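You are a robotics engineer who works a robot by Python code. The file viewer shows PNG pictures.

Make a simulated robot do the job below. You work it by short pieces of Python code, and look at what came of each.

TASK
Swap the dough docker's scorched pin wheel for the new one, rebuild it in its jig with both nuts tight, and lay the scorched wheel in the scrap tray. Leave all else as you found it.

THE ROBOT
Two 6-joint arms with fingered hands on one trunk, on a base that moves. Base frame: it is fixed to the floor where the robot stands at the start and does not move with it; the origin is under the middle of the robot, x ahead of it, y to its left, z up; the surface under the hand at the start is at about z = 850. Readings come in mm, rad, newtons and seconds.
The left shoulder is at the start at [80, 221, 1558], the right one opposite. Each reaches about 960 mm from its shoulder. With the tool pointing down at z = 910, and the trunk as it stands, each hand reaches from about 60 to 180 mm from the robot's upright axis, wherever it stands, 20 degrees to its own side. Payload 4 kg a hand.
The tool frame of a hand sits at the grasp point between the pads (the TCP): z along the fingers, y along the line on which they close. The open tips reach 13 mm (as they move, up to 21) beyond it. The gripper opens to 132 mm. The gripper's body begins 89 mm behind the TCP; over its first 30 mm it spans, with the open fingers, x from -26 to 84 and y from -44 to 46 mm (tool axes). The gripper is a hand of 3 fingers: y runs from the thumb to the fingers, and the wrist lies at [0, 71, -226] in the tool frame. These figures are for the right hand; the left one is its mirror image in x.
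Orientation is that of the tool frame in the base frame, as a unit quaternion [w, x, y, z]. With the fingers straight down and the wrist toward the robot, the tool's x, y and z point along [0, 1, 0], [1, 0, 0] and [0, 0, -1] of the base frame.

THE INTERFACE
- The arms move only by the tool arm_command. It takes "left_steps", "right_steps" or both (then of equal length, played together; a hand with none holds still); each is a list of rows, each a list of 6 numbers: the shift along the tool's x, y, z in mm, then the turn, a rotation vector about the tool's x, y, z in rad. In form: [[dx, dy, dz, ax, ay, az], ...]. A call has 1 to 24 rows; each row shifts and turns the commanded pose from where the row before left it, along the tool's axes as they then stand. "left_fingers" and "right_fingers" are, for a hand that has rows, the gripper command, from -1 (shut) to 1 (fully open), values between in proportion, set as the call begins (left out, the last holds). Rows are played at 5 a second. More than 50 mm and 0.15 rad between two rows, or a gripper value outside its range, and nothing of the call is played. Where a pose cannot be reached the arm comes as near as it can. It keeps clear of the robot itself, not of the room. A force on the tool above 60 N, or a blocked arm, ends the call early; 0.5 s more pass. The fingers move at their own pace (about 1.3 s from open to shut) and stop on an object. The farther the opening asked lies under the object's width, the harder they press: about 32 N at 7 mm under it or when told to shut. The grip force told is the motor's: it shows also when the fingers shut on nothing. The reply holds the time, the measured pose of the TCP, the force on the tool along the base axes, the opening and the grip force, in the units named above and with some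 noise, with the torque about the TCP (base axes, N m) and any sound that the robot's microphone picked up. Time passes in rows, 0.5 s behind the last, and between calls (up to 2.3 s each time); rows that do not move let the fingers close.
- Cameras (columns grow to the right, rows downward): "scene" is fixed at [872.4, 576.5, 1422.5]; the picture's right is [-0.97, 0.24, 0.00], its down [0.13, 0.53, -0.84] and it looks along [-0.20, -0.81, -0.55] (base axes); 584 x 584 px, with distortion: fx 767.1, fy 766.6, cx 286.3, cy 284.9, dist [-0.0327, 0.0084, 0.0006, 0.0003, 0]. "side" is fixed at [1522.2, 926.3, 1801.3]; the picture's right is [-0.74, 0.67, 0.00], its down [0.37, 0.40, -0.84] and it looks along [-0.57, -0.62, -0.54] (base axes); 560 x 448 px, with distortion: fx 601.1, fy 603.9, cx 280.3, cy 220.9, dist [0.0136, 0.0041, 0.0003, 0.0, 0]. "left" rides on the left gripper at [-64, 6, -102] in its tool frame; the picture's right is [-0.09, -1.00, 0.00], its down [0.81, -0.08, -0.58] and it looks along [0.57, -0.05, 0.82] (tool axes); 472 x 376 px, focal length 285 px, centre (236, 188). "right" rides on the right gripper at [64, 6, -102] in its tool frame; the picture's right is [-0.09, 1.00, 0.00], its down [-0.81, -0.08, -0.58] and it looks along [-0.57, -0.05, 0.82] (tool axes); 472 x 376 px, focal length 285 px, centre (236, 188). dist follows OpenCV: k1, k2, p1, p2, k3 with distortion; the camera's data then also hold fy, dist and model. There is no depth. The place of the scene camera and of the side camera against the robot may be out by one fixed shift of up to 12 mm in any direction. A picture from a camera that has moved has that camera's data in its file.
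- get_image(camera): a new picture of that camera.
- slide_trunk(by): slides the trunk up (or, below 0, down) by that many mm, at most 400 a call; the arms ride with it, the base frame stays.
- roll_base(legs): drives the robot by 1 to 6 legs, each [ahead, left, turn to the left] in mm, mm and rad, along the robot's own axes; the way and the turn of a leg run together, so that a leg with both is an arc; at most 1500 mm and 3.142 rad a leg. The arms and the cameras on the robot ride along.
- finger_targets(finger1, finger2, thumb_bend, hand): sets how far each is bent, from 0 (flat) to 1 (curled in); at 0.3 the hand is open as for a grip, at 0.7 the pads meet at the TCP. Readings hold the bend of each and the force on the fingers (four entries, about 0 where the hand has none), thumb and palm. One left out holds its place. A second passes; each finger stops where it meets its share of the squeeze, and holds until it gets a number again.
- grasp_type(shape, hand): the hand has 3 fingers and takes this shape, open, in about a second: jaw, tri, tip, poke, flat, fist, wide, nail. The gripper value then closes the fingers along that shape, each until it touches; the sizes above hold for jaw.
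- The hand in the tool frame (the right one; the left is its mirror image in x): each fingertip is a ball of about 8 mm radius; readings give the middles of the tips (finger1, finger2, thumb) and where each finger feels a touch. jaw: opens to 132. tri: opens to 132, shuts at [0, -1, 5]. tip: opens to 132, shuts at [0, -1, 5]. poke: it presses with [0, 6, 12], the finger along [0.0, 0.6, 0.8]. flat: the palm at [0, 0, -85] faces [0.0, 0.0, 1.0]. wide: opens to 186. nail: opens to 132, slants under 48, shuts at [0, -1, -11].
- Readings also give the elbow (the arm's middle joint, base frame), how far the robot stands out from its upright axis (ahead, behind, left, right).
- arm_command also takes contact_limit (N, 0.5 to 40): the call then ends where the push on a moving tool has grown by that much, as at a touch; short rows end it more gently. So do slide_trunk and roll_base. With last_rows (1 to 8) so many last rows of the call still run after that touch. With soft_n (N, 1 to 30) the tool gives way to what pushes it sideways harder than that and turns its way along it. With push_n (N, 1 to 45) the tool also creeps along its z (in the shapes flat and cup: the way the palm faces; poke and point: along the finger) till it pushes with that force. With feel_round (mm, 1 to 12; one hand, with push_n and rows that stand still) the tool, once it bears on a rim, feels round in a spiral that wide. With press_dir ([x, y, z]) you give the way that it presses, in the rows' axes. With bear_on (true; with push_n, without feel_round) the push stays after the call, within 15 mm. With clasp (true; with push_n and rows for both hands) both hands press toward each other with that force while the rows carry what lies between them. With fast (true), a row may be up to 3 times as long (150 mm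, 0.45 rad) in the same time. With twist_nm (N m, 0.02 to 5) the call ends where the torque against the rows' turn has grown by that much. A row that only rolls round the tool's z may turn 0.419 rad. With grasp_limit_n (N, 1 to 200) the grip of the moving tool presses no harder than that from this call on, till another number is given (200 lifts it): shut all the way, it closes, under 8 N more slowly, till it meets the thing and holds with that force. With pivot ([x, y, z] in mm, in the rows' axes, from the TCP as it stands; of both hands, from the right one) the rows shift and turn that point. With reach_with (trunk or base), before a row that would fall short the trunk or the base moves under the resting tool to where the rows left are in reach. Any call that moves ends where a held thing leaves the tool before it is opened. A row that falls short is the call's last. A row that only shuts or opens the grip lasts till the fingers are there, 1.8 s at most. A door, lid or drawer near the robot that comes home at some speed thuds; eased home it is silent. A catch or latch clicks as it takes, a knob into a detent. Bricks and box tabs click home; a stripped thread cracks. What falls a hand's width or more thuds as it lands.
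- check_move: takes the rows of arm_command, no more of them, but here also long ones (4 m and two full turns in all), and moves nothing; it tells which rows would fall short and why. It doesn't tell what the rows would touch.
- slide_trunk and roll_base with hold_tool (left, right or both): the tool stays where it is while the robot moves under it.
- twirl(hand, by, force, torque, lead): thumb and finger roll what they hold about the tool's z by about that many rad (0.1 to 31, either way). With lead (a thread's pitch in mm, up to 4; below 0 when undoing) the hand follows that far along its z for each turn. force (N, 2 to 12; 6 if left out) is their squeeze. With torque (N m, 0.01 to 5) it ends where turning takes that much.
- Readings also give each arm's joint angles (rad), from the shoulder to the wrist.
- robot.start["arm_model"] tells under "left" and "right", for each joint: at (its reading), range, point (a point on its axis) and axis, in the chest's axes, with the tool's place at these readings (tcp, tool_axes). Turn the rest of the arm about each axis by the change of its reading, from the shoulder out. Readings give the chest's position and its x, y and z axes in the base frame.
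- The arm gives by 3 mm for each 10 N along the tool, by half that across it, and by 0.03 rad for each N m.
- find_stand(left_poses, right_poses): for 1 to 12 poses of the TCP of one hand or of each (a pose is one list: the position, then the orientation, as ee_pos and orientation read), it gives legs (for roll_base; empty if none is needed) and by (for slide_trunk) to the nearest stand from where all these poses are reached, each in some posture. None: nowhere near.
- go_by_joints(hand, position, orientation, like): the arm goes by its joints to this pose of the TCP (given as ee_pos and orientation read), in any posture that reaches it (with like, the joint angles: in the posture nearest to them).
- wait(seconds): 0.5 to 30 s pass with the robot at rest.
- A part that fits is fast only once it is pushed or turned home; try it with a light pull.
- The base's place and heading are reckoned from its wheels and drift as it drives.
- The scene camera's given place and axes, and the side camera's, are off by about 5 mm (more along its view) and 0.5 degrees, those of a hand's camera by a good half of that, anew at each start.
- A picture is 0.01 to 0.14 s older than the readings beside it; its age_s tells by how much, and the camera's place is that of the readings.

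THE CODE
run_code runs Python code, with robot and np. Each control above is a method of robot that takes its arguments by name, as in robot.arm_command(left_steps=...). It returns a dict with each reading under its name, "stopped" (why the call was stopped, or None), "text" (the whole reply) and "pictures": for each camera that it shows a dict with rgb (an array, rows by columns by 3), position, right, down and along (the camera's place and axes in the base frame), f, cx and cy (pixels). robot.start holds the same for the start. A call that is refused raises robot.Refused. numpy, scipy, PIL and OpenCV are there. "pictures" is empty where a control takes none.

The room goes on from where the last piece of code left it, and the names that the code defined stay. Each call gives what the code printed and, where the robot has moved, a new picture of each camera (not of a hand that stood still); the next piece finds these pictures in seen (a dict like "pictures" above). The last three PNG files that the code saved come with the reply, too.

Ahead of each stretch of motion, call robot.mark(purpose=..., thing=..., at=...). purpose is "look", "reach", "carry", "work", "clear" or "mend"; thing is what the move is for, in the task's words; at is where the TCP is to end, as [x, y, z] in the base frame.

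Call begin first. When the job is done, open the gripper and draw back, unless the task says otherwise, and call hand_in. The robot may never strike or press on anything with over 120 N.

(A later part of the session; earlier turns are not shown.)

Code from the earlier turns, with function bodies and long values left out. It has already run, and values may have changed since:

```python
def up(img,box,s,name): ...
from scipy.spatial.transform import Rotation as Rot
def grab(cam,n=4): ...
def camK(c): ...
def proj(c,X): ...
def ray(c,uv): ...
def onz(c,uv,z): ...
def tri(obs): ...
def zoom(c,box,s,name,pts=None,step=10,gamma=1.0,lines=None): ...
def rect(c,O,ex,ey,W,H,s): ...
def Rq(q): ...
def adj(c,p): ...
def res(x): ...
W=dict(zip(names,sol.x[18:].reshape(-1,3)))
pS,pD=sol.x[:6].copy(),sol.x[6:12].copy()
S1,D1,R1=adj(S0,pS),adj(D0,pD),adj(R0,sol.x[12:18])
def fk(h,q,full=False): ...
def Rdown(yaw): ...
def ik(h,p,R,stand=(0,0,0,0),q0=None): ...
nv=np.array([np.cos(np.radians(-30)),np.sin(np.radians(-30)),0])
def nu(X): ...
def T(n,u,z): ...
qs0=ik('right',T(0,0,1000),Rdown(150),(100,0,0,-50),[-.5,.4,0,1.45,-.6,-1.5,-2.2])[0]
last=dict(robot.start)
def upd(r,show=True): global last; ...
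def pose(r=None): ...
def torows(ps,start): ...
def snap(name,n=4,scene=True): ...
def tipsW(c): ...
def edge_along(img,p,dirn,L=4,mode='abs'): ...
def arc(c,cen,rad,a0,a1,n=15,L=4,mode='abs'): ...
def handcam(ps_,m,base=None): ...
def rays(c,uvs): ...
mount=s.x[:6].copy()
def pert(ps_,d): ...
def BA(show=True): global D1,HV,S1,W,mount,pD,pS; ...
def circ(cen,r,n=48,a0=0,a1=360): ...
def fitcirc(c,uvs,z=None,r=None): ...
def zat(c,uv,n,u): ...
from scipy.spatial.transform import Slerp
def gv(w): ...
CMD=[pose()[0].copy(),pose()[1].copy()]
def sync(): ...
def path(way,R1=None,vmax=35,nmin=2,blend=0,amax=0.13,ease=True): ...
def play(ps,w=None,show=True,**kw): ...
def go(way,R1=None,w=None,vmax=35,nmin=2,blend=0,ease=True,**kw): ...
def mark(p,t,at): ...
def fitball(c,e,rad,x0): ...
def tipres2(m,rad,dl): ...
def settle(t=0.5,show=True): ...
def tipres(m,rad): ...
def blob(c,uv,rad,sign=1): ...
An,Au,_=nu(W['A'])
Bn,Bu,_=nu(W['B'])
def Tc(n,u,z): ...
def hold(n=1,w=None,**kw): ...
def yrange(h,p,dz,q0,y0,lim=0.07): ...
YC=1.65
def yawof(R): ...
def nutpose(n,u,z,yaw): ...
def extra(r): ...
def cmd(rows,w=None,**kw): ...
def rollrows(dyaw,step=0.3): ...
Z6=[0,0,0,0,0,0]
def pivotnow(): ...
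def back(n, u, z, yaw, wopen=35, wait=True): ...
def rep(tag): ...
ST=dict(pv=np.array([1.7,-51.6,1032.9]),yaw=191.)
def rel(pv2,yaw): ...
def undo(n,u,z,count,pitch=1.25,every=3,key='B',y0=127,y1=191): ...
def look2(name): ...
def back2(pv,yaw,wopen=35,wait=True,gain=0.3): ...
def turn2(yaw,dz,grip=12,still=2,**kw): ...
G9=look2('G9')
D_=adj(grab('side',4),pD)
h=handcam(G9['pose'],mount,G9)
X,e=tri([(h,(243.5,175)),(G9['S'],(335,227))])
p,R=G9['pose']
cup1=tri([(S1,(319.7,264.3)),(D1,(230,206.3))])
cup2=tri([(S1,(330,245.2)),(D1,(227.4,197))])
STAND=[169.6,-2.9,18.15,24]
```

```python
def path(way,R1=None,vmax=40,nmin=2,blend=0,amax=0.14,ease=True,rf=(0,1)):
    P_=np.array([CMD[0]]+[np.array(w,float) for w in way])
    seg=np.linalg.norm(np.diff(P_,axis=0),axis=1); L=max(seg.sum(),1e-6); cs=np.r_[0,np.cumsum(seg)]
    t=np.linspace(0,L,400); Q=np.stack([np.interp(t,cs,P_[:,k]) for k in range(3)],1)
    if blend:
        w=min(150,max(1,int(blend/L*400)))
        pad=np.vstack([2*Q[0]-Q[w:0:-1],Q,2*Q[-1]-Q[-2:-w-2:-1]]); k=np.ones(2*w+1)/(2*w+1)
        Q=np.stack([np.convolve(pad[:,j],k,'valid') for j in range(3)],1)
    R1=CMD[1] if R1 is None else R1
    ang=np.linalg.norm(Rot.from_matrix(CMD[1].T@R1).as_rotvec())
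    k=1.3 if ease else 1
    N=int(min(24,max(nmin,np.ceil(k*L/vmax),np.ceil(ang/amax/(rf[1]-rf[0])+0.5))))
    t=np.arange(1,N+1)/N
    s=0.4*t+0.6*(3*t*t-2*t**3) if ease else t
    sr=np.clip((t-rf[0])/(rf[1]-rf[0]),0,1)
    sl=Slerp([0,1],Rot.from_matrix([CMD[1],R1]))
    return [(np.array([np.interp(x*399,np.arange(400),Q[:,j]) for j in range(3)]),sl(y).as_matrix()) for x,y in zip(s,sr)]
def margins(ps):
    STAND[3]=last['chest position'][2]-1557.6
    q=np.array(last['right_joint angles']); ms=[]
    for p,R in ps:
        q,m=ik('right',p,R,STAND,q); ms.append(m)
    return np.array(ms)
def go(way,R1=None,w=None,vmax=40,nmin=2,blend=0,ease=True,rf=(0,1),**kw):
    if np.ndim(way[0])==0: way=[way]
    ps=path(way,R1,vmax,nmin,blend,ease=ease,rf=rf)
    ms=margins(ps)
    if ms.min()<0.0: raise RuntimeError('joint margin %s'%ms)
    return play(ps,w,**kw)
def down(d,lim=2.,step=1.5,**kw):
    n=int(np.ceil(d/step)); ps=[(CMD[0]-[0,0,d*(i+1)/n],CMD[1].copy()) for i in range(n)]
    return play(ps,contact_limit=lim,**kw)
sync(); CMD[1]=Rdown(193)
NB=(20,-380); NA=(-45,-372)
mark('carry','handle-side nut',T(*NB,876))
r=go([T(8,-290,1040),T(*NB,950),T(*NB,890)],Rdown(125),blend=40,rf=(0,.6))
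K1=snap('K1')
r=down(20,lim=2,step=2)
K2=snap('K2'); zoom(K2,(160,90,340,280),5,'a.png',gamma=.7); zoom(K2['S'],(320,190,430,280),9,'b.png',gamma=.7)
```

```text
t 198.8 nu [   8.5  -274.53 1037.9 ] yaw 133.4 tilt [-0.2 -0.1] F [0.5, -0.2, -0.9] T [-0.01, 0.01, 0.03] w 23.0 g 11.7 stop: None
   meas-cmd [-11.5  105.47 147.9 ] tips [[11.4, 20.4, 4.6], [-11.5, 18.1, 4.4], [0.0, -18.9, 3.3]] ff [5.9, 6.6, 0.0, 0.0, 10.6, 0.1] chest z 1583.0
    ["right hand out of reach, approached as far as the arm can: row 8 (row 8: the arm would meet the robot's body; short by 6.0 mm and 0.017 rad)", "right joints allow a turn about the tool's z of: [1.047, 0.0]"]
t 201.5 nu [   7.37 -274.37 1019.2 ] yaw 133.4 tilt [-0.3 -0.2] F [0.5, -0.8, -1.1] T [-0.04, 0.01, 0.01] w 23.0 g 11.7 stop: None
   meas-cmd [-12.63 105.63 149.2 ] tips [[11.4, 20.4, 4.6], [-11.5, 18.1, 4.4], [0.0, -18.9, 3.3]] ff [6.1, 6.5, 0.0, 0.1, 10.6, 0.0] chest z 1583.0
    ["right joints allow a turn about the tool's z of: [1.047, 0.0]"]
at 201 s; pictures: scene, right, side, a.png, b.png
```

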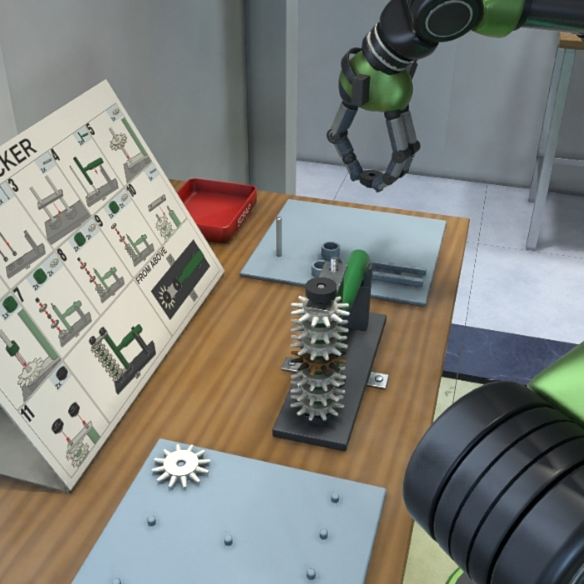

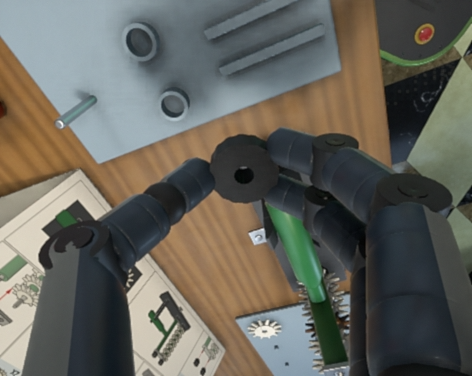

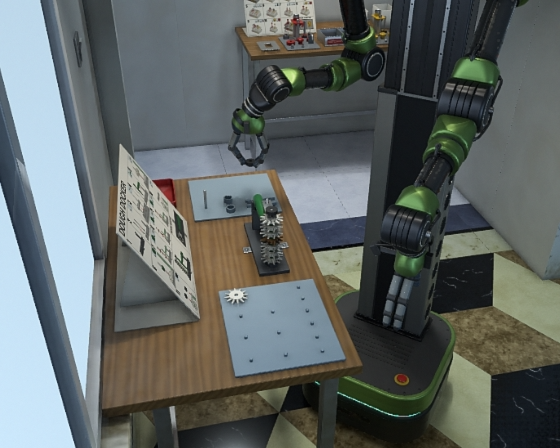

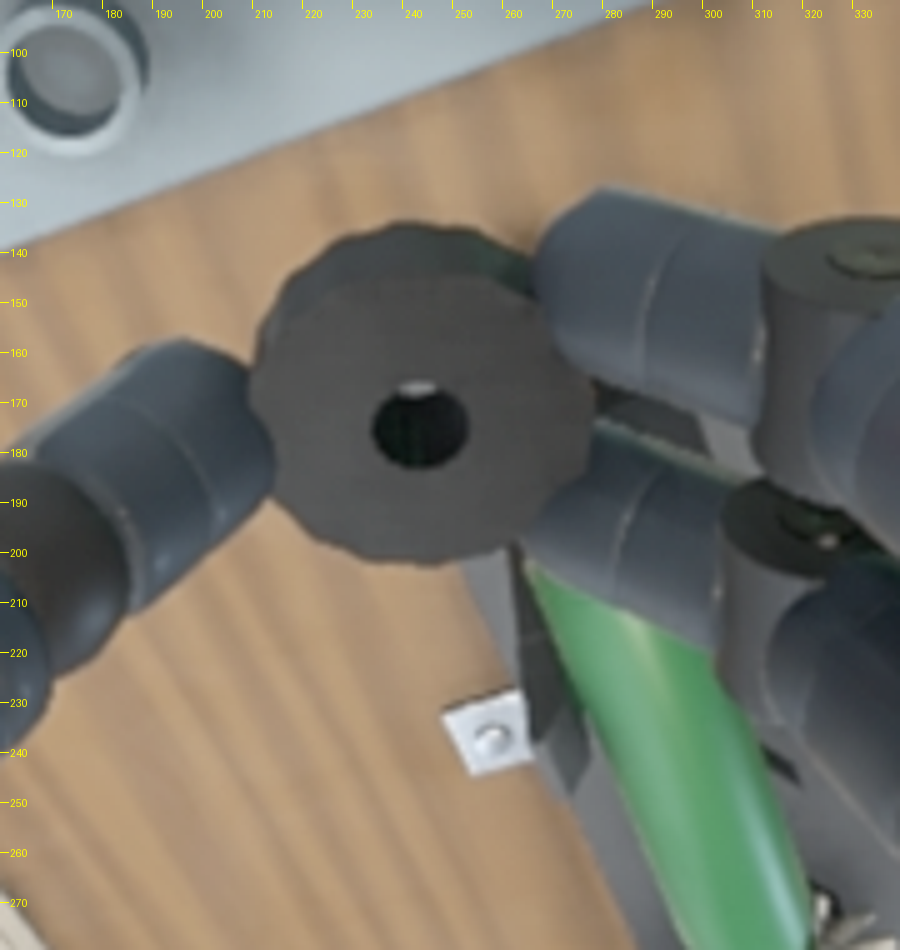

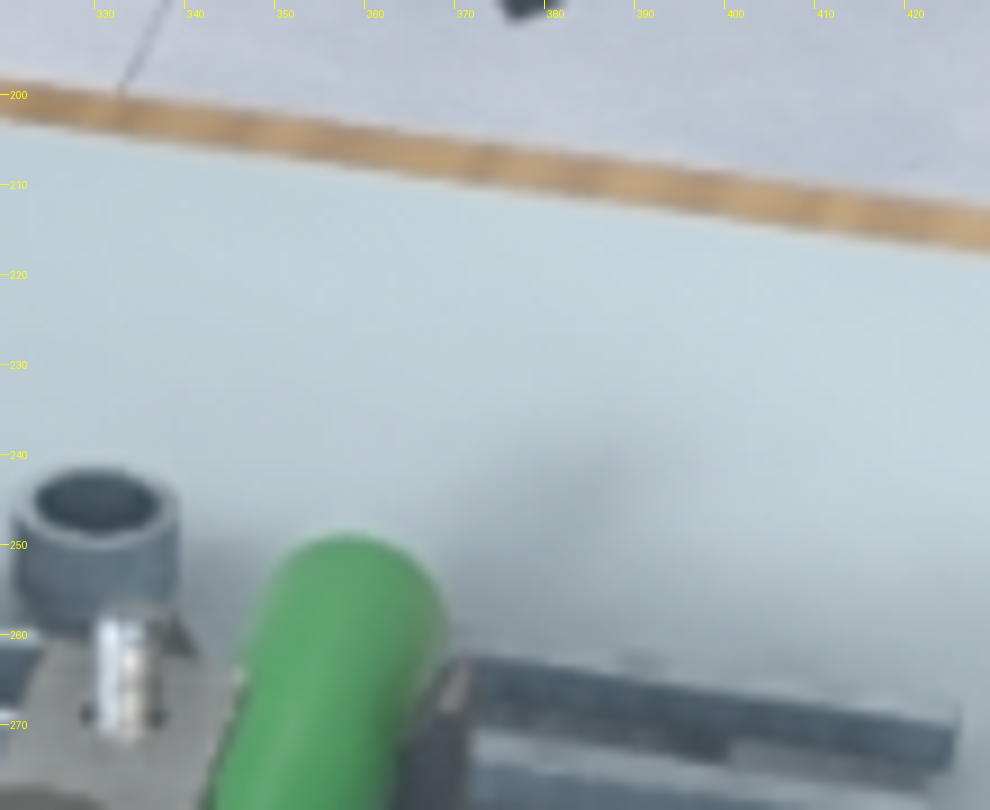

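```python
sync(); CMD[1]=Rdown(133.4); print(last['right_joint angles'],last['right_elbow'])
def chk(ps):
    t=robot.check_move(right_steps=torows(ps,CMD))['text'].split('\n')[0]; return t
for n_,u_,y in [(20,-380,125),(-30,-303,150),(0,-303,150),(67,-305,150),(110,-275,135),(115,-365,130),(70,-390,130),(120,-410,130),(67,-275,135),(67,-333,135)]:
    ps=path([T(n_,u_,960),T(n_,u_,876)],Rdown(y),blend=30)
    q=ik('right',T(n_,u_,876),Rdown(y),STAND,qs0)[0]
    print(n_,u_,y,q,chk(ps)[:150])
```

```text
[0.33, -0.485, 0.0, 2.201, -0.51, -1.236, -2.292] [179.9, -184.4, 1230.6]
20 -380 125 [ 0.82 -0.44  0.    1.75 -0.45 -0.72 -2.43] right hand would fall short: row 1, 2, 3, 4, 5 (row 1: the arm would meet the robot's body; short by 18.0 mm and 0.017 rad; another posture of the arm
-30 -303 150 [ 0.49 -0.56  0.    1.81 -0.39 -0.63 -2.54] right hand would fall short: row 1, 2, 3, 4, 5, 6 (row 1: the arm would meet the robot's body; short by 17.0 mm and 0.052 rad; no clear posture reache
0 -303 150 [ 0.55 -0.49  0.    1.78 -0.32 -0.64 -2.65] right hand would fall short: row 1, 2, 3, 4, 5 (row 1: the arm would meet the robot's body; short by 21.0 mm and 0.052 rad; no clear posture reaches t
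67 -305 150 [ 0.63 -0.33  0.    1.67 -0.22 -0.67 -2.82] right hand would fall short: row 1, 2, 3, 4, 5, 6 (row 1: the arm would meet the robot's body; short by 18.0 mm and 0.052 rad; another posture of the 
110 -275 135 [ 0.51 -0.18  0.    1.55 -0.51 -0.83 -2.3 ] right hand would fall short: row 1, 2, 3, 4, 5, 6, 7 (row 1: the arm would meet the robot's body; short by 12.0 mm and 0.0 rad; another posture of the
115 -365 130 [ 0.79 -0.21  0.    1.57 -0.38 -0.75 -2.55] right hand would fall short: row 1, 2, 3, 4, 5, 6 (row 1: the arm would meet the robot's body; short by 18.0 mm and 0.0 rad; another posture of the ar
70 -390 130 [ 0.89 -0.32  0.    1.67 -0.3  -0.7  -2.67] right hand would fall short: row 1, 2, 3, 4, 5, 6 (row 1: the arm would meet the robot's body; short by 17.0 mm and 0.0 rad; another posture of the ar
120 -410 130 [ 0.95 -0.19  0.    1.56 -0.24 -0.7  -2.77] right hand would fall short: row 1, 2, 3, 4, 5, 6, 7 (row 1: the arm would meet the robot's body; short by 17.0 mm and 0.0 rad; another posture of the
67 -275 135 [ 0.45 -0.29  0.    1.64 -0.55 -0.85 -2.23] right hand would fall short: row 1, 2, 3, 4, 5, 6 (row 1: the arm would meet the robot's body; short by 13.0 mm and 0.0 rad; another posture of the ar
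67 -333 135 [ 0.68 -0.33  0.    1.67 -0.41 -0.74 -2.5 ] right hand would fall short: row 1, 2, 3, 4, 5, 6, 7 (row 1: the arm would meet the robot's body; short by 16.0 mm and 0.0 rad; another posture of the
at 201 s; pictures: scene, side
```

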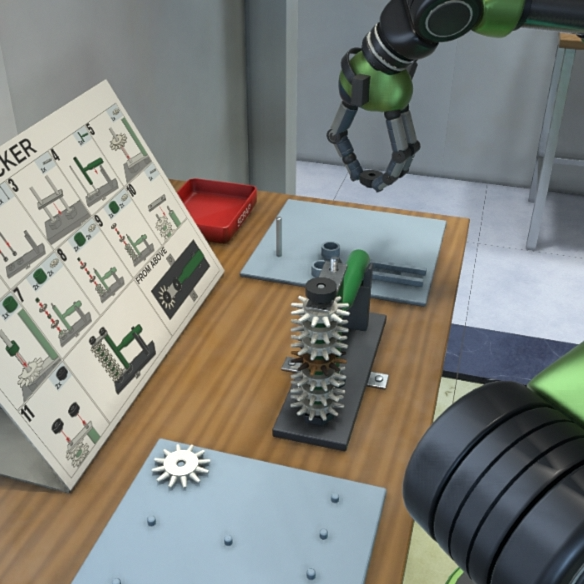

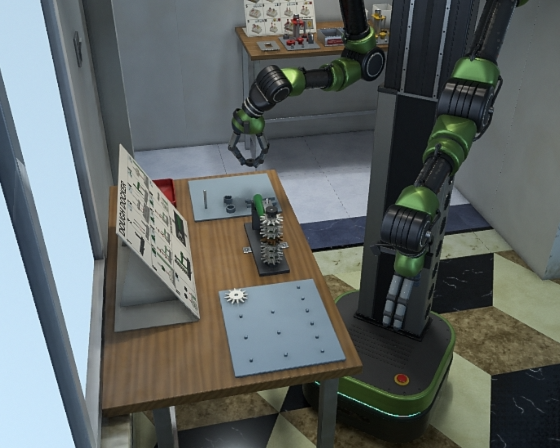

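```python
for n_,u_,y in [(67,-305,150),(112,-272,135),(112,-368,130),(70,-390,130),(120,-410,130),(67,-275,135),(67,-333,135),(150,-380,130),(100,-150,150),(100,-200,150)]:
    ps=path([T(100,-274,1010),T(n_,u_,960),T(n_,u_,876)],Rdown(y),blend=30,rf=(.3,1))
    print(n_,u_,y,chk(ps)[:190])
```

```text
67 -305 150 right hand would fall short: row 1, 2, 3, 4, 5, 6, 7, 8 (row 1: the arm would meet the robot's body; short by 12.0 mm and 0.0 rad; another posture of the arm reaches the last pose; with reac
112 -272 135 right hand would fall short: row 1, 2, 3, 4, 5, 6, 7, 8 (row 1: the arm would meet the robot's body; short by 11.0 mm and 0.0 rad; another posture of the arm reaches the last pose; with reac
112 -368 130 right hand would fall short: row 1 (row 1: the arm would meet the robot's body; short by 9.0 mm and 0.0 rad; another posture of the arm reaches the last pose; with reach_with the robot looks
70 -390 130 right hand would fall short: row 1, 2, 3, 4, 5, 6, 7, 8 (row 1: the arm would meet the robot's body; short by 11.0 mm and 0.0 rad; another posture of the arm reaches the last pose; with reac
120 -410 130 right hand would fall short: row 1 (row 1: the arm would meet the robot's body; short by 9.0 mm and 0.0 rad; another posture of the arm reaches the last pose; with reach_with the robot looks
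67 -275 135 right hand would fall short: row 1, 2, 3, 4, 5, 6, 7, 8 (row 1: the arm would meet the robot's body; short by 11.0 mm and 0.0 rad; another posture of the arm reaches the last pose; with reac
67 -333 135 right hand would fall short: row 1, 2, 3, 4, 5, 6, 7, 8, 9 (row 1: the arm would meet the robot's body; short by 11.0 mm and 0.0 rad; another posture of the arm reaches the last pose; with r
150 -380 130 right hand would fall short: row 1, 2, 3, 4, 5, 6, 7, 8 (row 1: the arm would meet the robot's body; short by 11.0 mm and 0.0 rad; another posture of the arm reaches the last pose; with reac
100 -150 150 right hand would fall short: row 1, 2, 3 (row 1: the arm would meet the robot's body; short by 9.0 mm and 0.0 rad; another posture of the arm reaches the last pose; with reach_with the robot
100 -200 150 right hand would fall short: row 1, 2, 3 (row 1: the arm would meet the robot's body; short by 11.0 mm and 0.0 rad; another posture of the arm reaches the last pose; with reach_with the robo
at 201 s; pictures: scene, side
```

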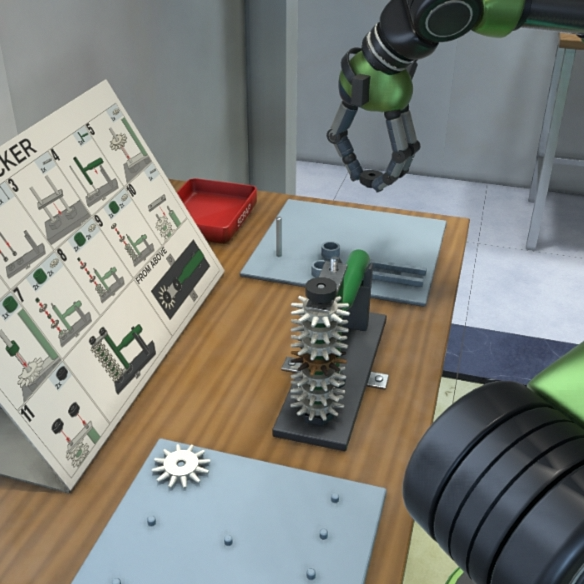

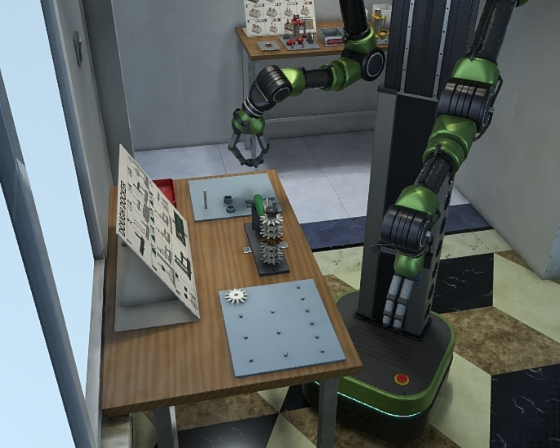

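```python
def chk2(way,y):
    save=[CMD[0].copy(),CMD[1].copy()]
    first=(CMD[0]+46*nv,CMD[1].copy()); CMD[0]=first[0]
    ps=[first]+path(way,Rdown(y),blend=25,ease=False,vmax=30)
    CMD[0],CMD[1]=save
    return ps,chk(ps)
for n_,u_,y in [(67,-305,150),(112,-272,135),(112,-368,130),(70,-390,130),(120,-410,130),(67,-275,135),(67,-333,135),(150,-380,130),(40,-303,150),(20,-303,150)]:
    print(n_,u_,y,chk2([T(max(n_,70),u_,970),T(n_,u_,876)],y)[1][:190])
```

```text
67 -305 150 right hand would fall short: row 1, 2, 3, 4, 5, 6, 7 (row 1: the arm would meet the robot's body; short by 40.0 mm and 0.0 rad; another posture of the arm reaches the last pose; with reach_w
112 -272 135 right hand would fall short: row 1, 2, 3, 4, 5, 6, 7 (row 1: the arm would meet the robot's body; short by 40.0 mm and 0.0 rad; another posture of the arm reaches the last pose; with reach_w
112 -368 130 right hand would fall short: row 1, 2, 3, 4, 5, 6, 7 (row 1: the arm would meet the robot's body; short by 40.0 mm and 0.0 rad; another posture of the arm reaches the last pose; with reach_w
70 -390 130 right hand would fall short: row 1, 2, 3, 4, 5, 6, 7 (row 1: the arm would meet the robot's body; short by 40.0 mm and 0.0 rad; another posture of the arm reaches the last pose; with reach_w
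120 -410 130 right hand would fall short: row 1, 2, 3, 4, 5, 6, 7, 8 (row 1: the arm would meet the robot's body; short by 40.0 mm and 0.0 rad; another posture of the arm reaches the last pose; with reac
67 -275 135 right hand would fall short: row 1, 2, 3, 4, 5, 6 (row 1: the arm would meet the robot's body; short by 40.0 mm and 0.0 rad; another posture of the arm reaches the last pose; with reach_with
67 -333 135 right hand would fall short: row 1, 2, 3, 4, 5, 6, 7 (row 1: the arm would meet the robot's body; short by 40.0 mm and 0.0 rad; another posture of the arm reaches the last pose; with reach_w
150 -380 130 right hand would fall short: row 1, 2, 3, 4, 5, 6, 7, 8 (row 1: the arm would meet the robot's body; short by 40.0 mm and 0.0 rad; another posture of the arm reaches the last pose; with reac
40 -303 150 right hand would fall short: row 1, 2, 3, 4, 5, 6, 7 (row 1: the arm would meet the robot's body; short by 40.0 mm and 0.0 rad; another posture of the arm reaches the last pose; with reach_w
20 -303 150 right hand would fall short: row 1, 2, 3, 4, 5 (row 1: the arm would meet the robot's body; short by 40.0 mm and 0.0 rad; another posture of the arm reaches the last pose; with reach_with th
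at 201 s; pictures: scene, side
```

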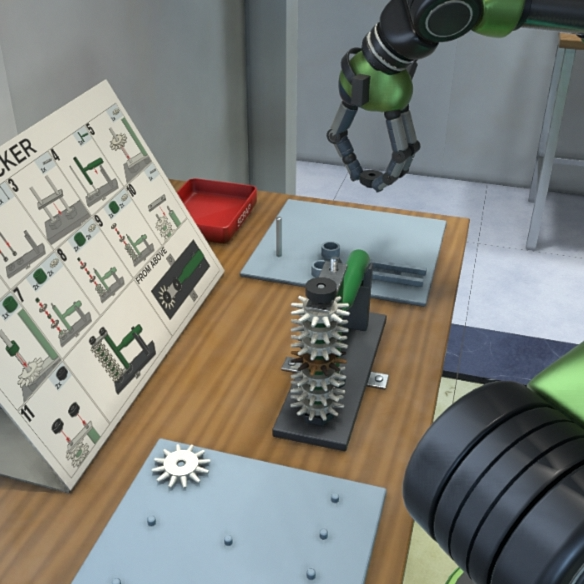

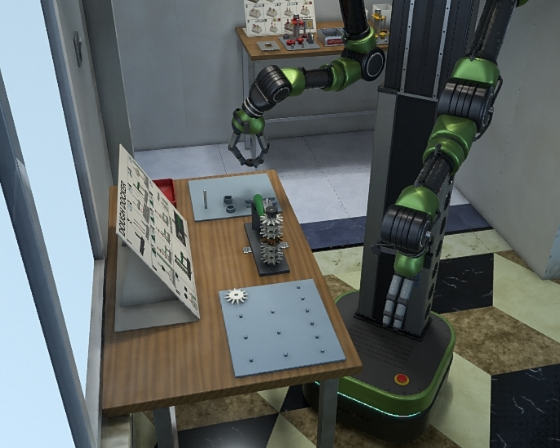

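```python
def inward(ps):
    STAND[3]=last['chest position'][2]-1557.6
    q=np.array(last['right_joint angles']); o=[]
    for p,R in ps:
        q,m=ik('right',p,R,STAND,q); o.append(fk('right',q,True)[2][3][1]+220.8)
    return np.round(o)
print(inward([(CMD[0],CMD[1])]))
for way,y in [([T(70,-232,1015),T(125,-290,990),T(120,-368,950),T(120,-368,890)],130),([T(80,-225,1015),T(135,-290,990),T(124,-414,950),T(124,-414,890)],130),([T(70,-232,1015),T(80,-270,950),T(67,-292,885)],150),([T(70,-232,1015),T(80,-270,950),T(67,-288,885)],140)]:
    ps=path(way,Rdown(y),blend=25,vmax=35)
    print(inward(ps),margins(ps).min(),chk(ps)[:170])
```

```text
[45.]
[40. 32. 24. 21. 22. 21. 25. 32. 35. 34. 31. 28.] 0.34606013863790697 every row is in reach
[40. 33. 24. 18. 17. 17. 17. 23. 30. 35. 35. 33. 30. 27.] 0.15806694486202089 every row is in reach
[41. 34. 27. 26. 32. 37. 41. 44. 46.] 0.2568496579289423 every row is in reach
[40. 33. 25. 24. 29. 33. 36. 38. 39.] 0.39963418924355754 every row is in reach
at 201 s; pictures: scene, side
```

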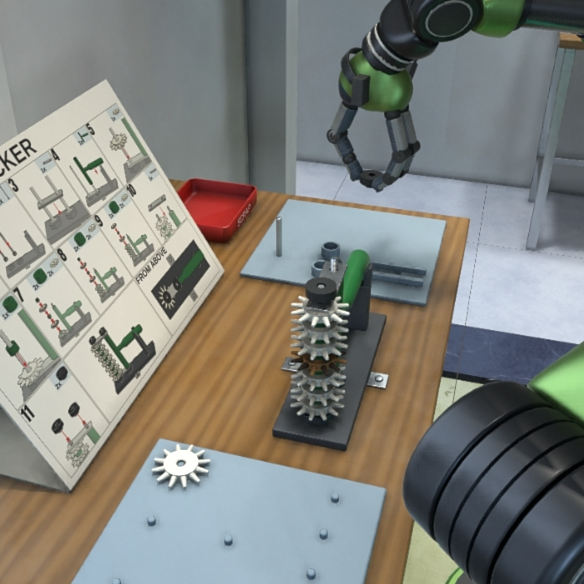

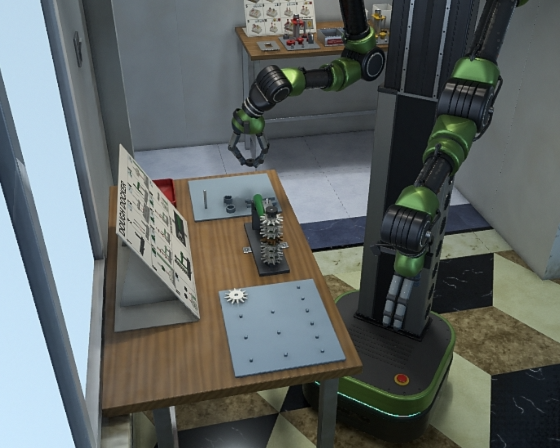

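```python
_play=play
def play(ps,w=None,show=True,**kw):
    r=_play(ps,w,show,**kw)
    if 'out of reach' in r['text']: sync(); raise RuntimeError('out of reach')
    return r
def go(way,R1=None,w=None,vmax=40,nmin=2,blend=0,ease=True,rf=(0,1),**kw):
    if np.ndim(way[0])==0: way=[way]
    ps=path(way,R1,vmax,nmin,blend,ease=ease,rf=rf)
    if np.linalg.norm(ps[-1][0]-CMD[0])>40 or R1 is not None:
        t=chk(ps)
        if not t.startswith('every row'): raise RuntimeError(t)
    return play(ps,w,**kw)
NB=(120,-368); NA=(124,-414)
mark('carry','handle-side nut',T(*NB,876))
r=go([T(70,-232,1015),T(125,-290,990),T(*NB,950),T(*NB,888)],Rdown(130),blend=25,vmax=35)
K3=snap('K3')
r=down(18,lim=2,step=1.5)
K4=snap('K4'); zoom(K4,(160,90,340,280),5,'a.png',gamma=.7); zoom(K4['S'],(250,180,360,270),9,'b.png',gamma=.7)
```

```text
t 204.5 nu [ 121.07 -367.5   885.5 ] yaw 130.1 tilt [-0.2 -0.1] F [-0.5, -0.4, 0.1] T [0.0, -0.02, -0.02] w 23.0 g 12.2 stop: None
   meas-cmd [ 1.07  0.5  -2.5 ] tips [[11.8, 20.5, 4.0], [-11.5, 18.1, 4.4], [-0.6, -18.9, 3.6]] ff [6.5, 6.2, 0.0, 0.0, 10.4, 0.1] chest z 1583.0
    ["right joints allow a turn about the tool's z of: [2.269, -0.175]"]
t 207.4 nu [ 120.99 -366.97  873.6 ] yaw 130.1 tilt [-0.2 -0.1] F [-0.3, 0.0, -0.6] T [-0.01, -0.01, 0.0] w 23.3 g 11.6 stop: stopped in row 12 (right hand): the force on the tool changed by as much as was asked; the commanded pose now lies on the row's line, as far along as the tool got
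   meas-cmd [0. 0. 0.] tips [[11.8, 20.5, 4.0], [-11.5, 18.1, 4.4], [-0.6, -18.9, 3.6]] ff [6.5, 6.7, 0.0, 0.1, 10.9, 0.1] chest z 1583.0
    ["right joints allow a turn about the tool's z of: [2.618, -0.175]", "stopped in row 12 (right hand): the force on the tool changed by as much as was asked; the commanded pose now lies on the row's line, as far along as the tool got"]
at 207 s; pictures: scene, right, side, a.png, b.png
```

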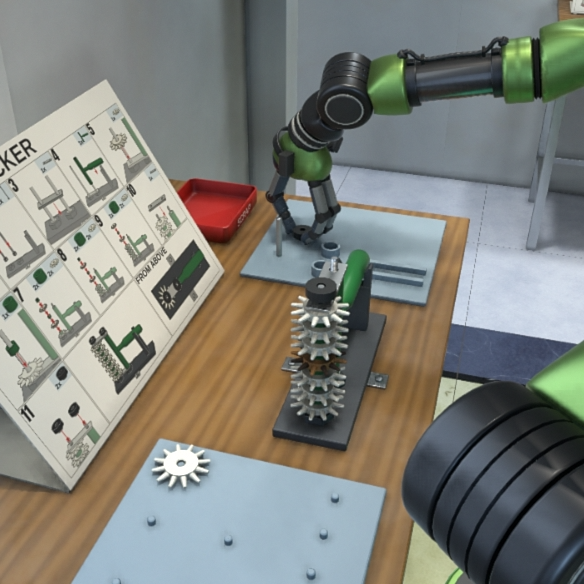

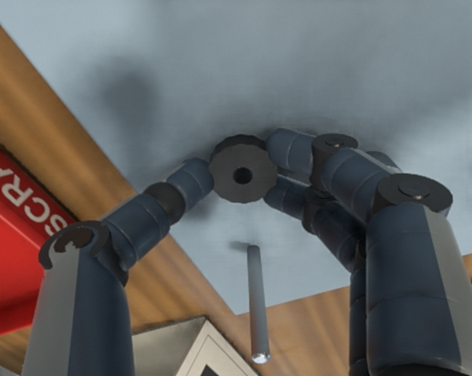

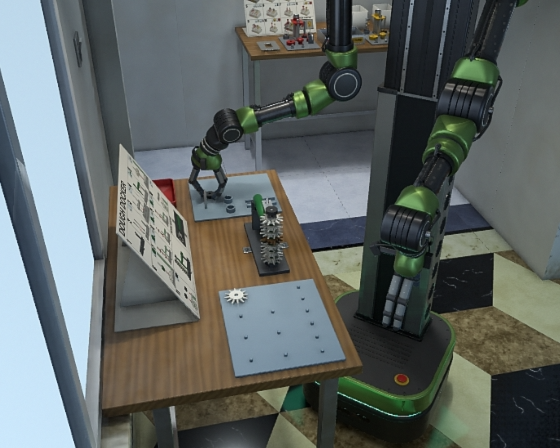

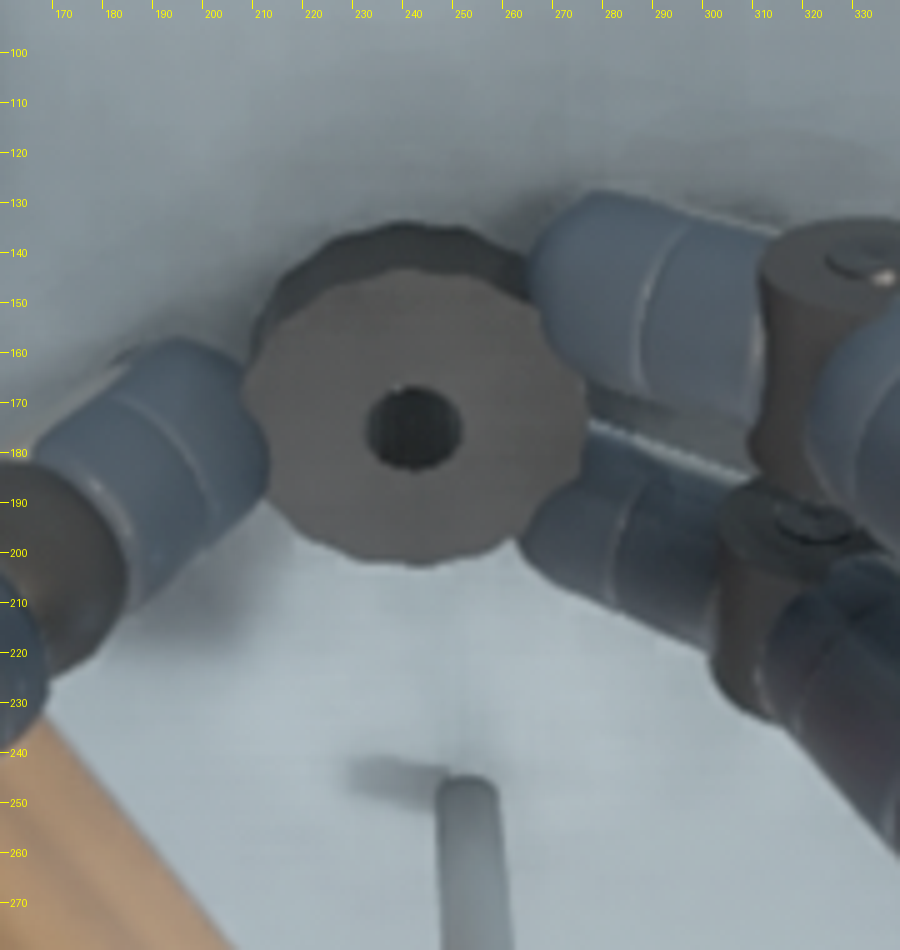

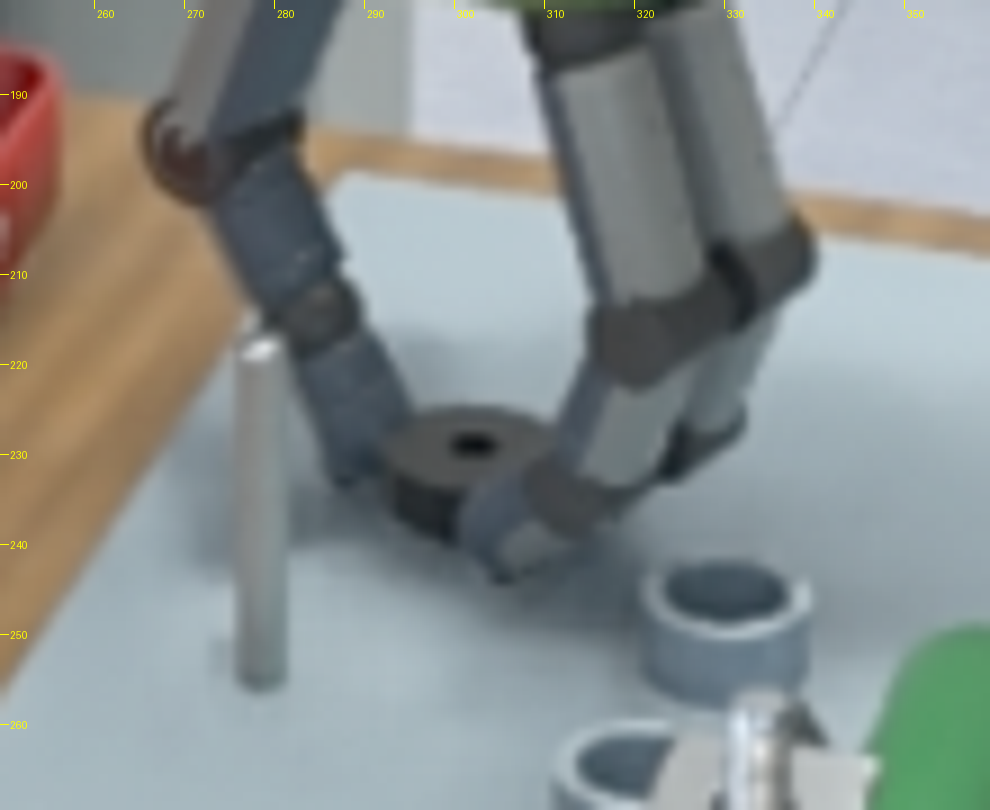

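```python
PL={'nutB':pose()}
CMD[1]=Rdown(130)
mark('clear','handle-side nut',T(*NB,920))
r=hold(1,w=42)
r=go(CMD[0]+[0,0,35],nmin=3)
K5=snap('K5'); zoom(K5,(160,60,340,250),5,'a.png',gamma=.7)
mark('reach','wheel-side nut',T(An,Au,1028))
pA,RA=nutpose(An,Au,1052,112)
r=go([T(120,-368,960),T(125,-280,1020),T(40,-60,1075),pA+[0,0,18],pA],RA,blend=30,vmax=45)
r=settle()
K6=snap('K6'); h=handcam(K6['pose'],mount,K6)
zoom(h,(160,60,340,250),5,'b.png',gamma=.7,pts=proj(h,np.vstack([W['A'],W['B']])))
```

```text
t 208.6 nu [ 120.73 -367.12  873.7 ] yaw 130.1 tilt [-0.2 -0.1] F [1.3, 0.8, 0.9] T [0.0, 0.0, -0.03] w 42.7 g 0.1 stop: None
   meas-cmd [-0.26 -0.15  0.1 ] tips [[12.5, 29.0, 4.8], [-12.2, 28.8, 6.3], [0.1, -29.7, 4.0]] ff [0.0, 0.0, 0.1, 0.0, 0.1, 0.1] chest z 1583.0
    ["right joints allow a turn about the tool's z of: [2.618, -0.175]"]
t 209.8 nu [ 121.08 -367.72  909.  ] yaw 130.1 tilt [-0.1 -0.1] F [-0.5, 0.3, 0.4] T [0.01, -0.01, 0.01] w 43.2 g 0.1 stop: None
   meas-cmd [ 0.09 -0.76  0.4 ] tips [[12.5, 29.0, 4.8], [-12.2, 28.8, 6.3], [0.1, -29.7, 4.0]] ff [0.1, 0.0, 0.0, 0.1, 0.0, 0.0] chest z 1583.0
    ["right joints allow a turn about the tool's z of: [2.094, -0.175]"]
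t 213.3 nu [   0.52    0.3  1052.3 ] yaw 112.5 tilt [-0.2 -0.2] F [-0.5, -0.3, -0.5] T [-0.01, -0.01, 0.0] w 43.2 g 0.1 stop: None
   meas-cmd [-1.77 -1.38  0.3 ] tips [[12.5, 29.0, 4.8], [-12.2, 28.8, 6.3], [0.1, -29.7, 4.0]] ff [0.0, 0.0, 0.0, 0.0, 0.1, 0.0] chest z 1583.1
    ["right joints allow a turn about the tool's z of: [0.0, -1.396]"]
t 213.8 nu [   0.66    0.26 1052.  ] yaw 112.5 tilt [-0.2  0. ] F [-0.6, 1.1, -0.3] T [0.01, 0.02, 0.02] w 43.2 g 0.1 stop: None
   meas-cmd [-1.63 -1.42  0.  ] tips [[12.5, 29.0, 4.8], [-12.2, 28.8, 6.3], [0.1, -29.7, 4.0]] [0.57, 0.57, 0.57] ff [0.0, 0.1, 0.0, 0.0, 0.0, 0.1]
at 214 s; pictures: scene, right, side, a.png, b.png
```

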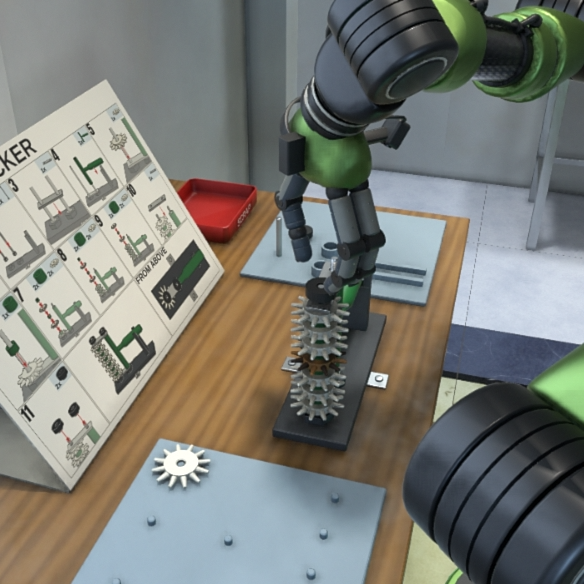

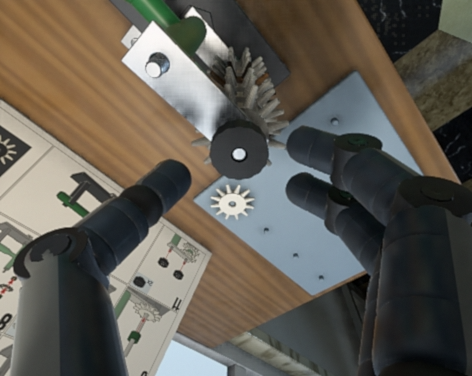

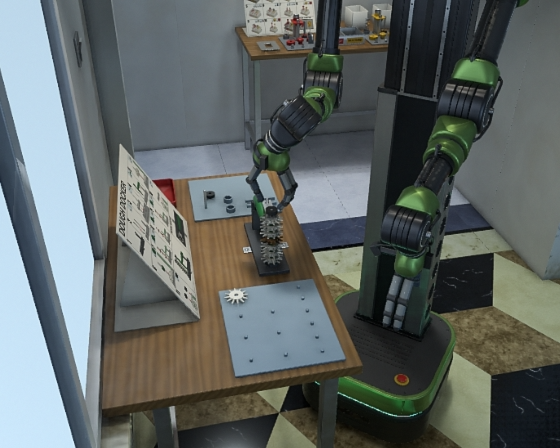

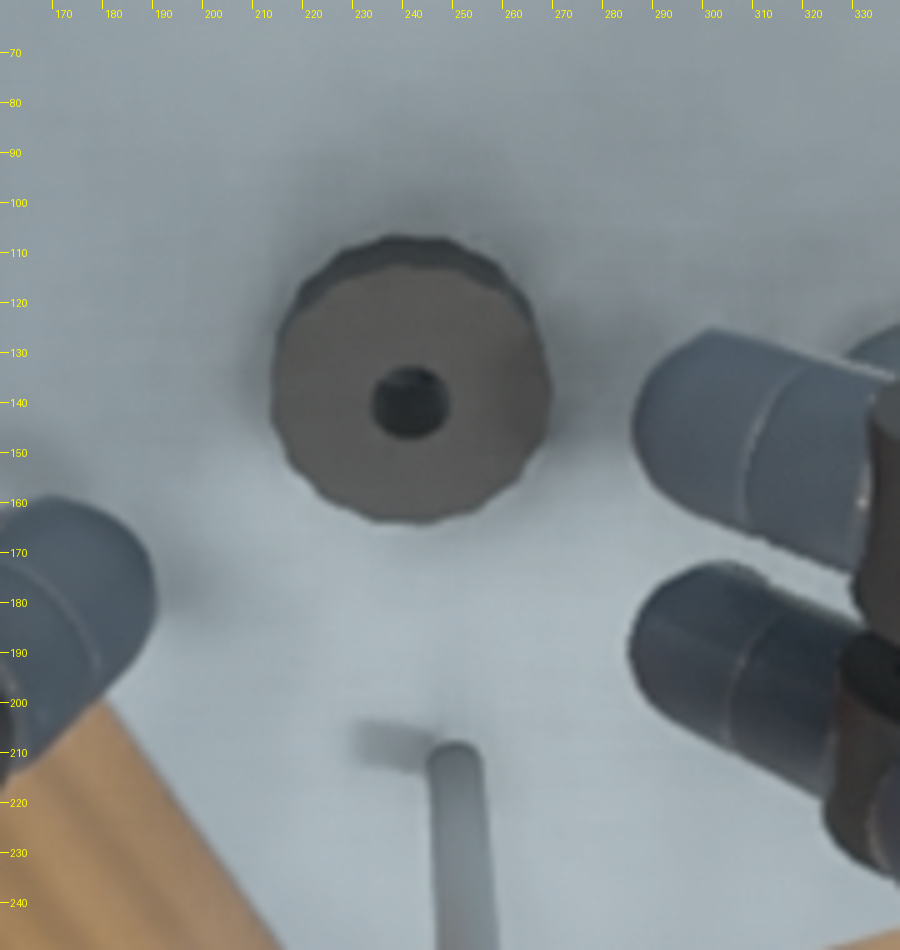

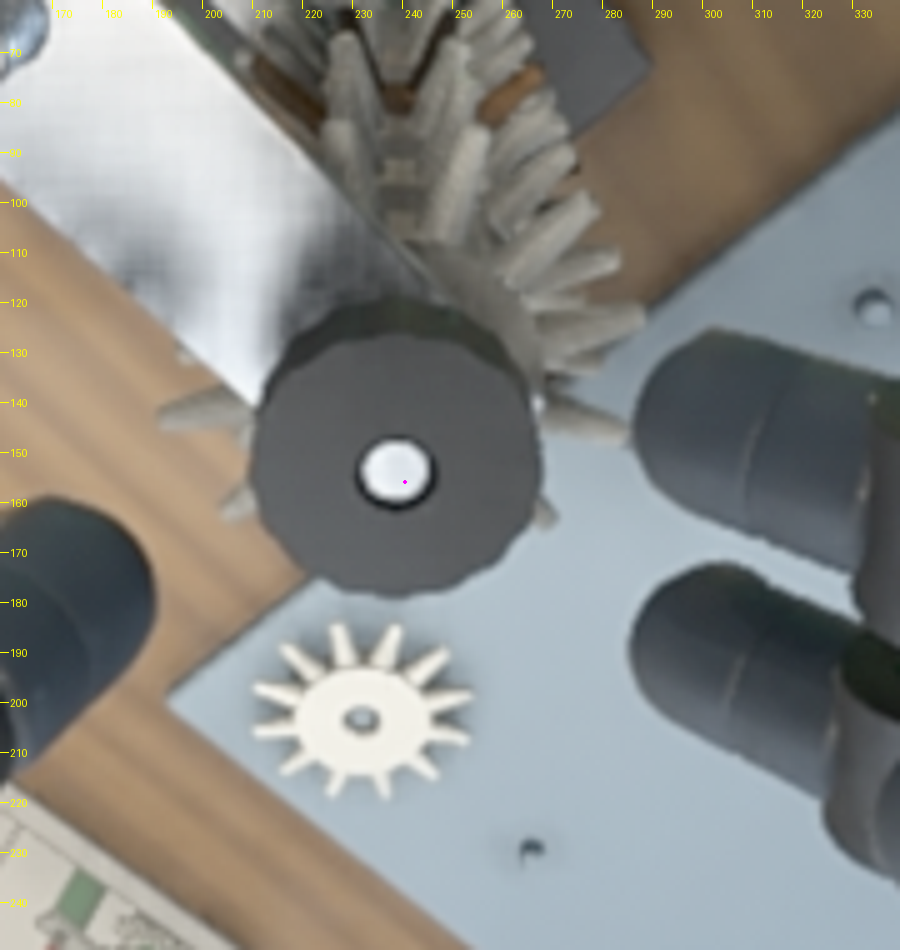

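```python
a_=nu(onz(h,blob(K6,(238.2,153.3),6.3)[0],1027.5)); print(a_)
hk=handcam(K5['pose'],mount,K5); nutB_xy=nu(onz(hk,(241.2,139.5),873.9)); print(nutB_xy)
off=nu(pose()[0])-nu(CMD[0]); CMD[0]=pose()[0].copy()
pA,RA=nutpose(a_[0],a_[1],1028,112)
r=go(pA,nmin=3,w=36)
ST['pv']=0.5*(np.array([a_[0],a_[1],1028])+pivotnow()); ST['yaw']=112.
mark('work','wheel-side nut',T(An,Au,1030))
r=cmd([Z6,Z6]+rollrows(30,0.09),0,pivot=[0,YC,0],grasp_limit_n=30); ST['yaw']=142.; rep('loosen')
r=cmd(rollrows(25,0.15),pivot=[0,YC,0]); ST['yaw']=167.; rep('loosen')
r=cmd(rollrows(25,0.15),pivot=[0,YC,0]); ST['yaw']=192.; rep('loosen')
look2('G10');
```

```text
[   0.78    1.15 1027.5 ]
[ 118.5  -368.83  873.9 ]
t 214.8 nu [   1.16    1.59 1026.2 ] yaw 112.5 tilt [-0.2 -0.1] F [-1.0, 0.3, -0.4] T [-0.04, 0.01, 0.01] w 35.0 g 0.0 stop: None
   meas-cmd [-0.92  1.46 -1.8 ] tips [[11.2, 25.8, 5.2], [-12.4, 25.4, 5.3], [0.6, -27.3, 4.8]] ff [0.1, 0.1, 0.0, 0.0, 0.0, 0.1] chest z 1583.1
    ["right joints allow a turn about the tool's z of: [0.175, -1.396]"]
loosen t 217.6 pv [   0.3    1.8 1025.8] yaw 142 F [-0.1, -0.2, -0.2] Tz -0.1 w 20.9 g 30.1  
loosen t 218.8 pv [   0.6    1.7 1025.3] yaw 167 F [-1.4, -0.6, -0.1] Tz 0.0 w 21.4 g 21.0  
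loosen t 220.1 pv [   1.     1.3 1025.4] yaw 192 F [-0.5, -0.4, 0.1] Tz 0.02 w 21.8 g 20.6
at 220 s; pictures: scene, right, side, a.png, b.png
```

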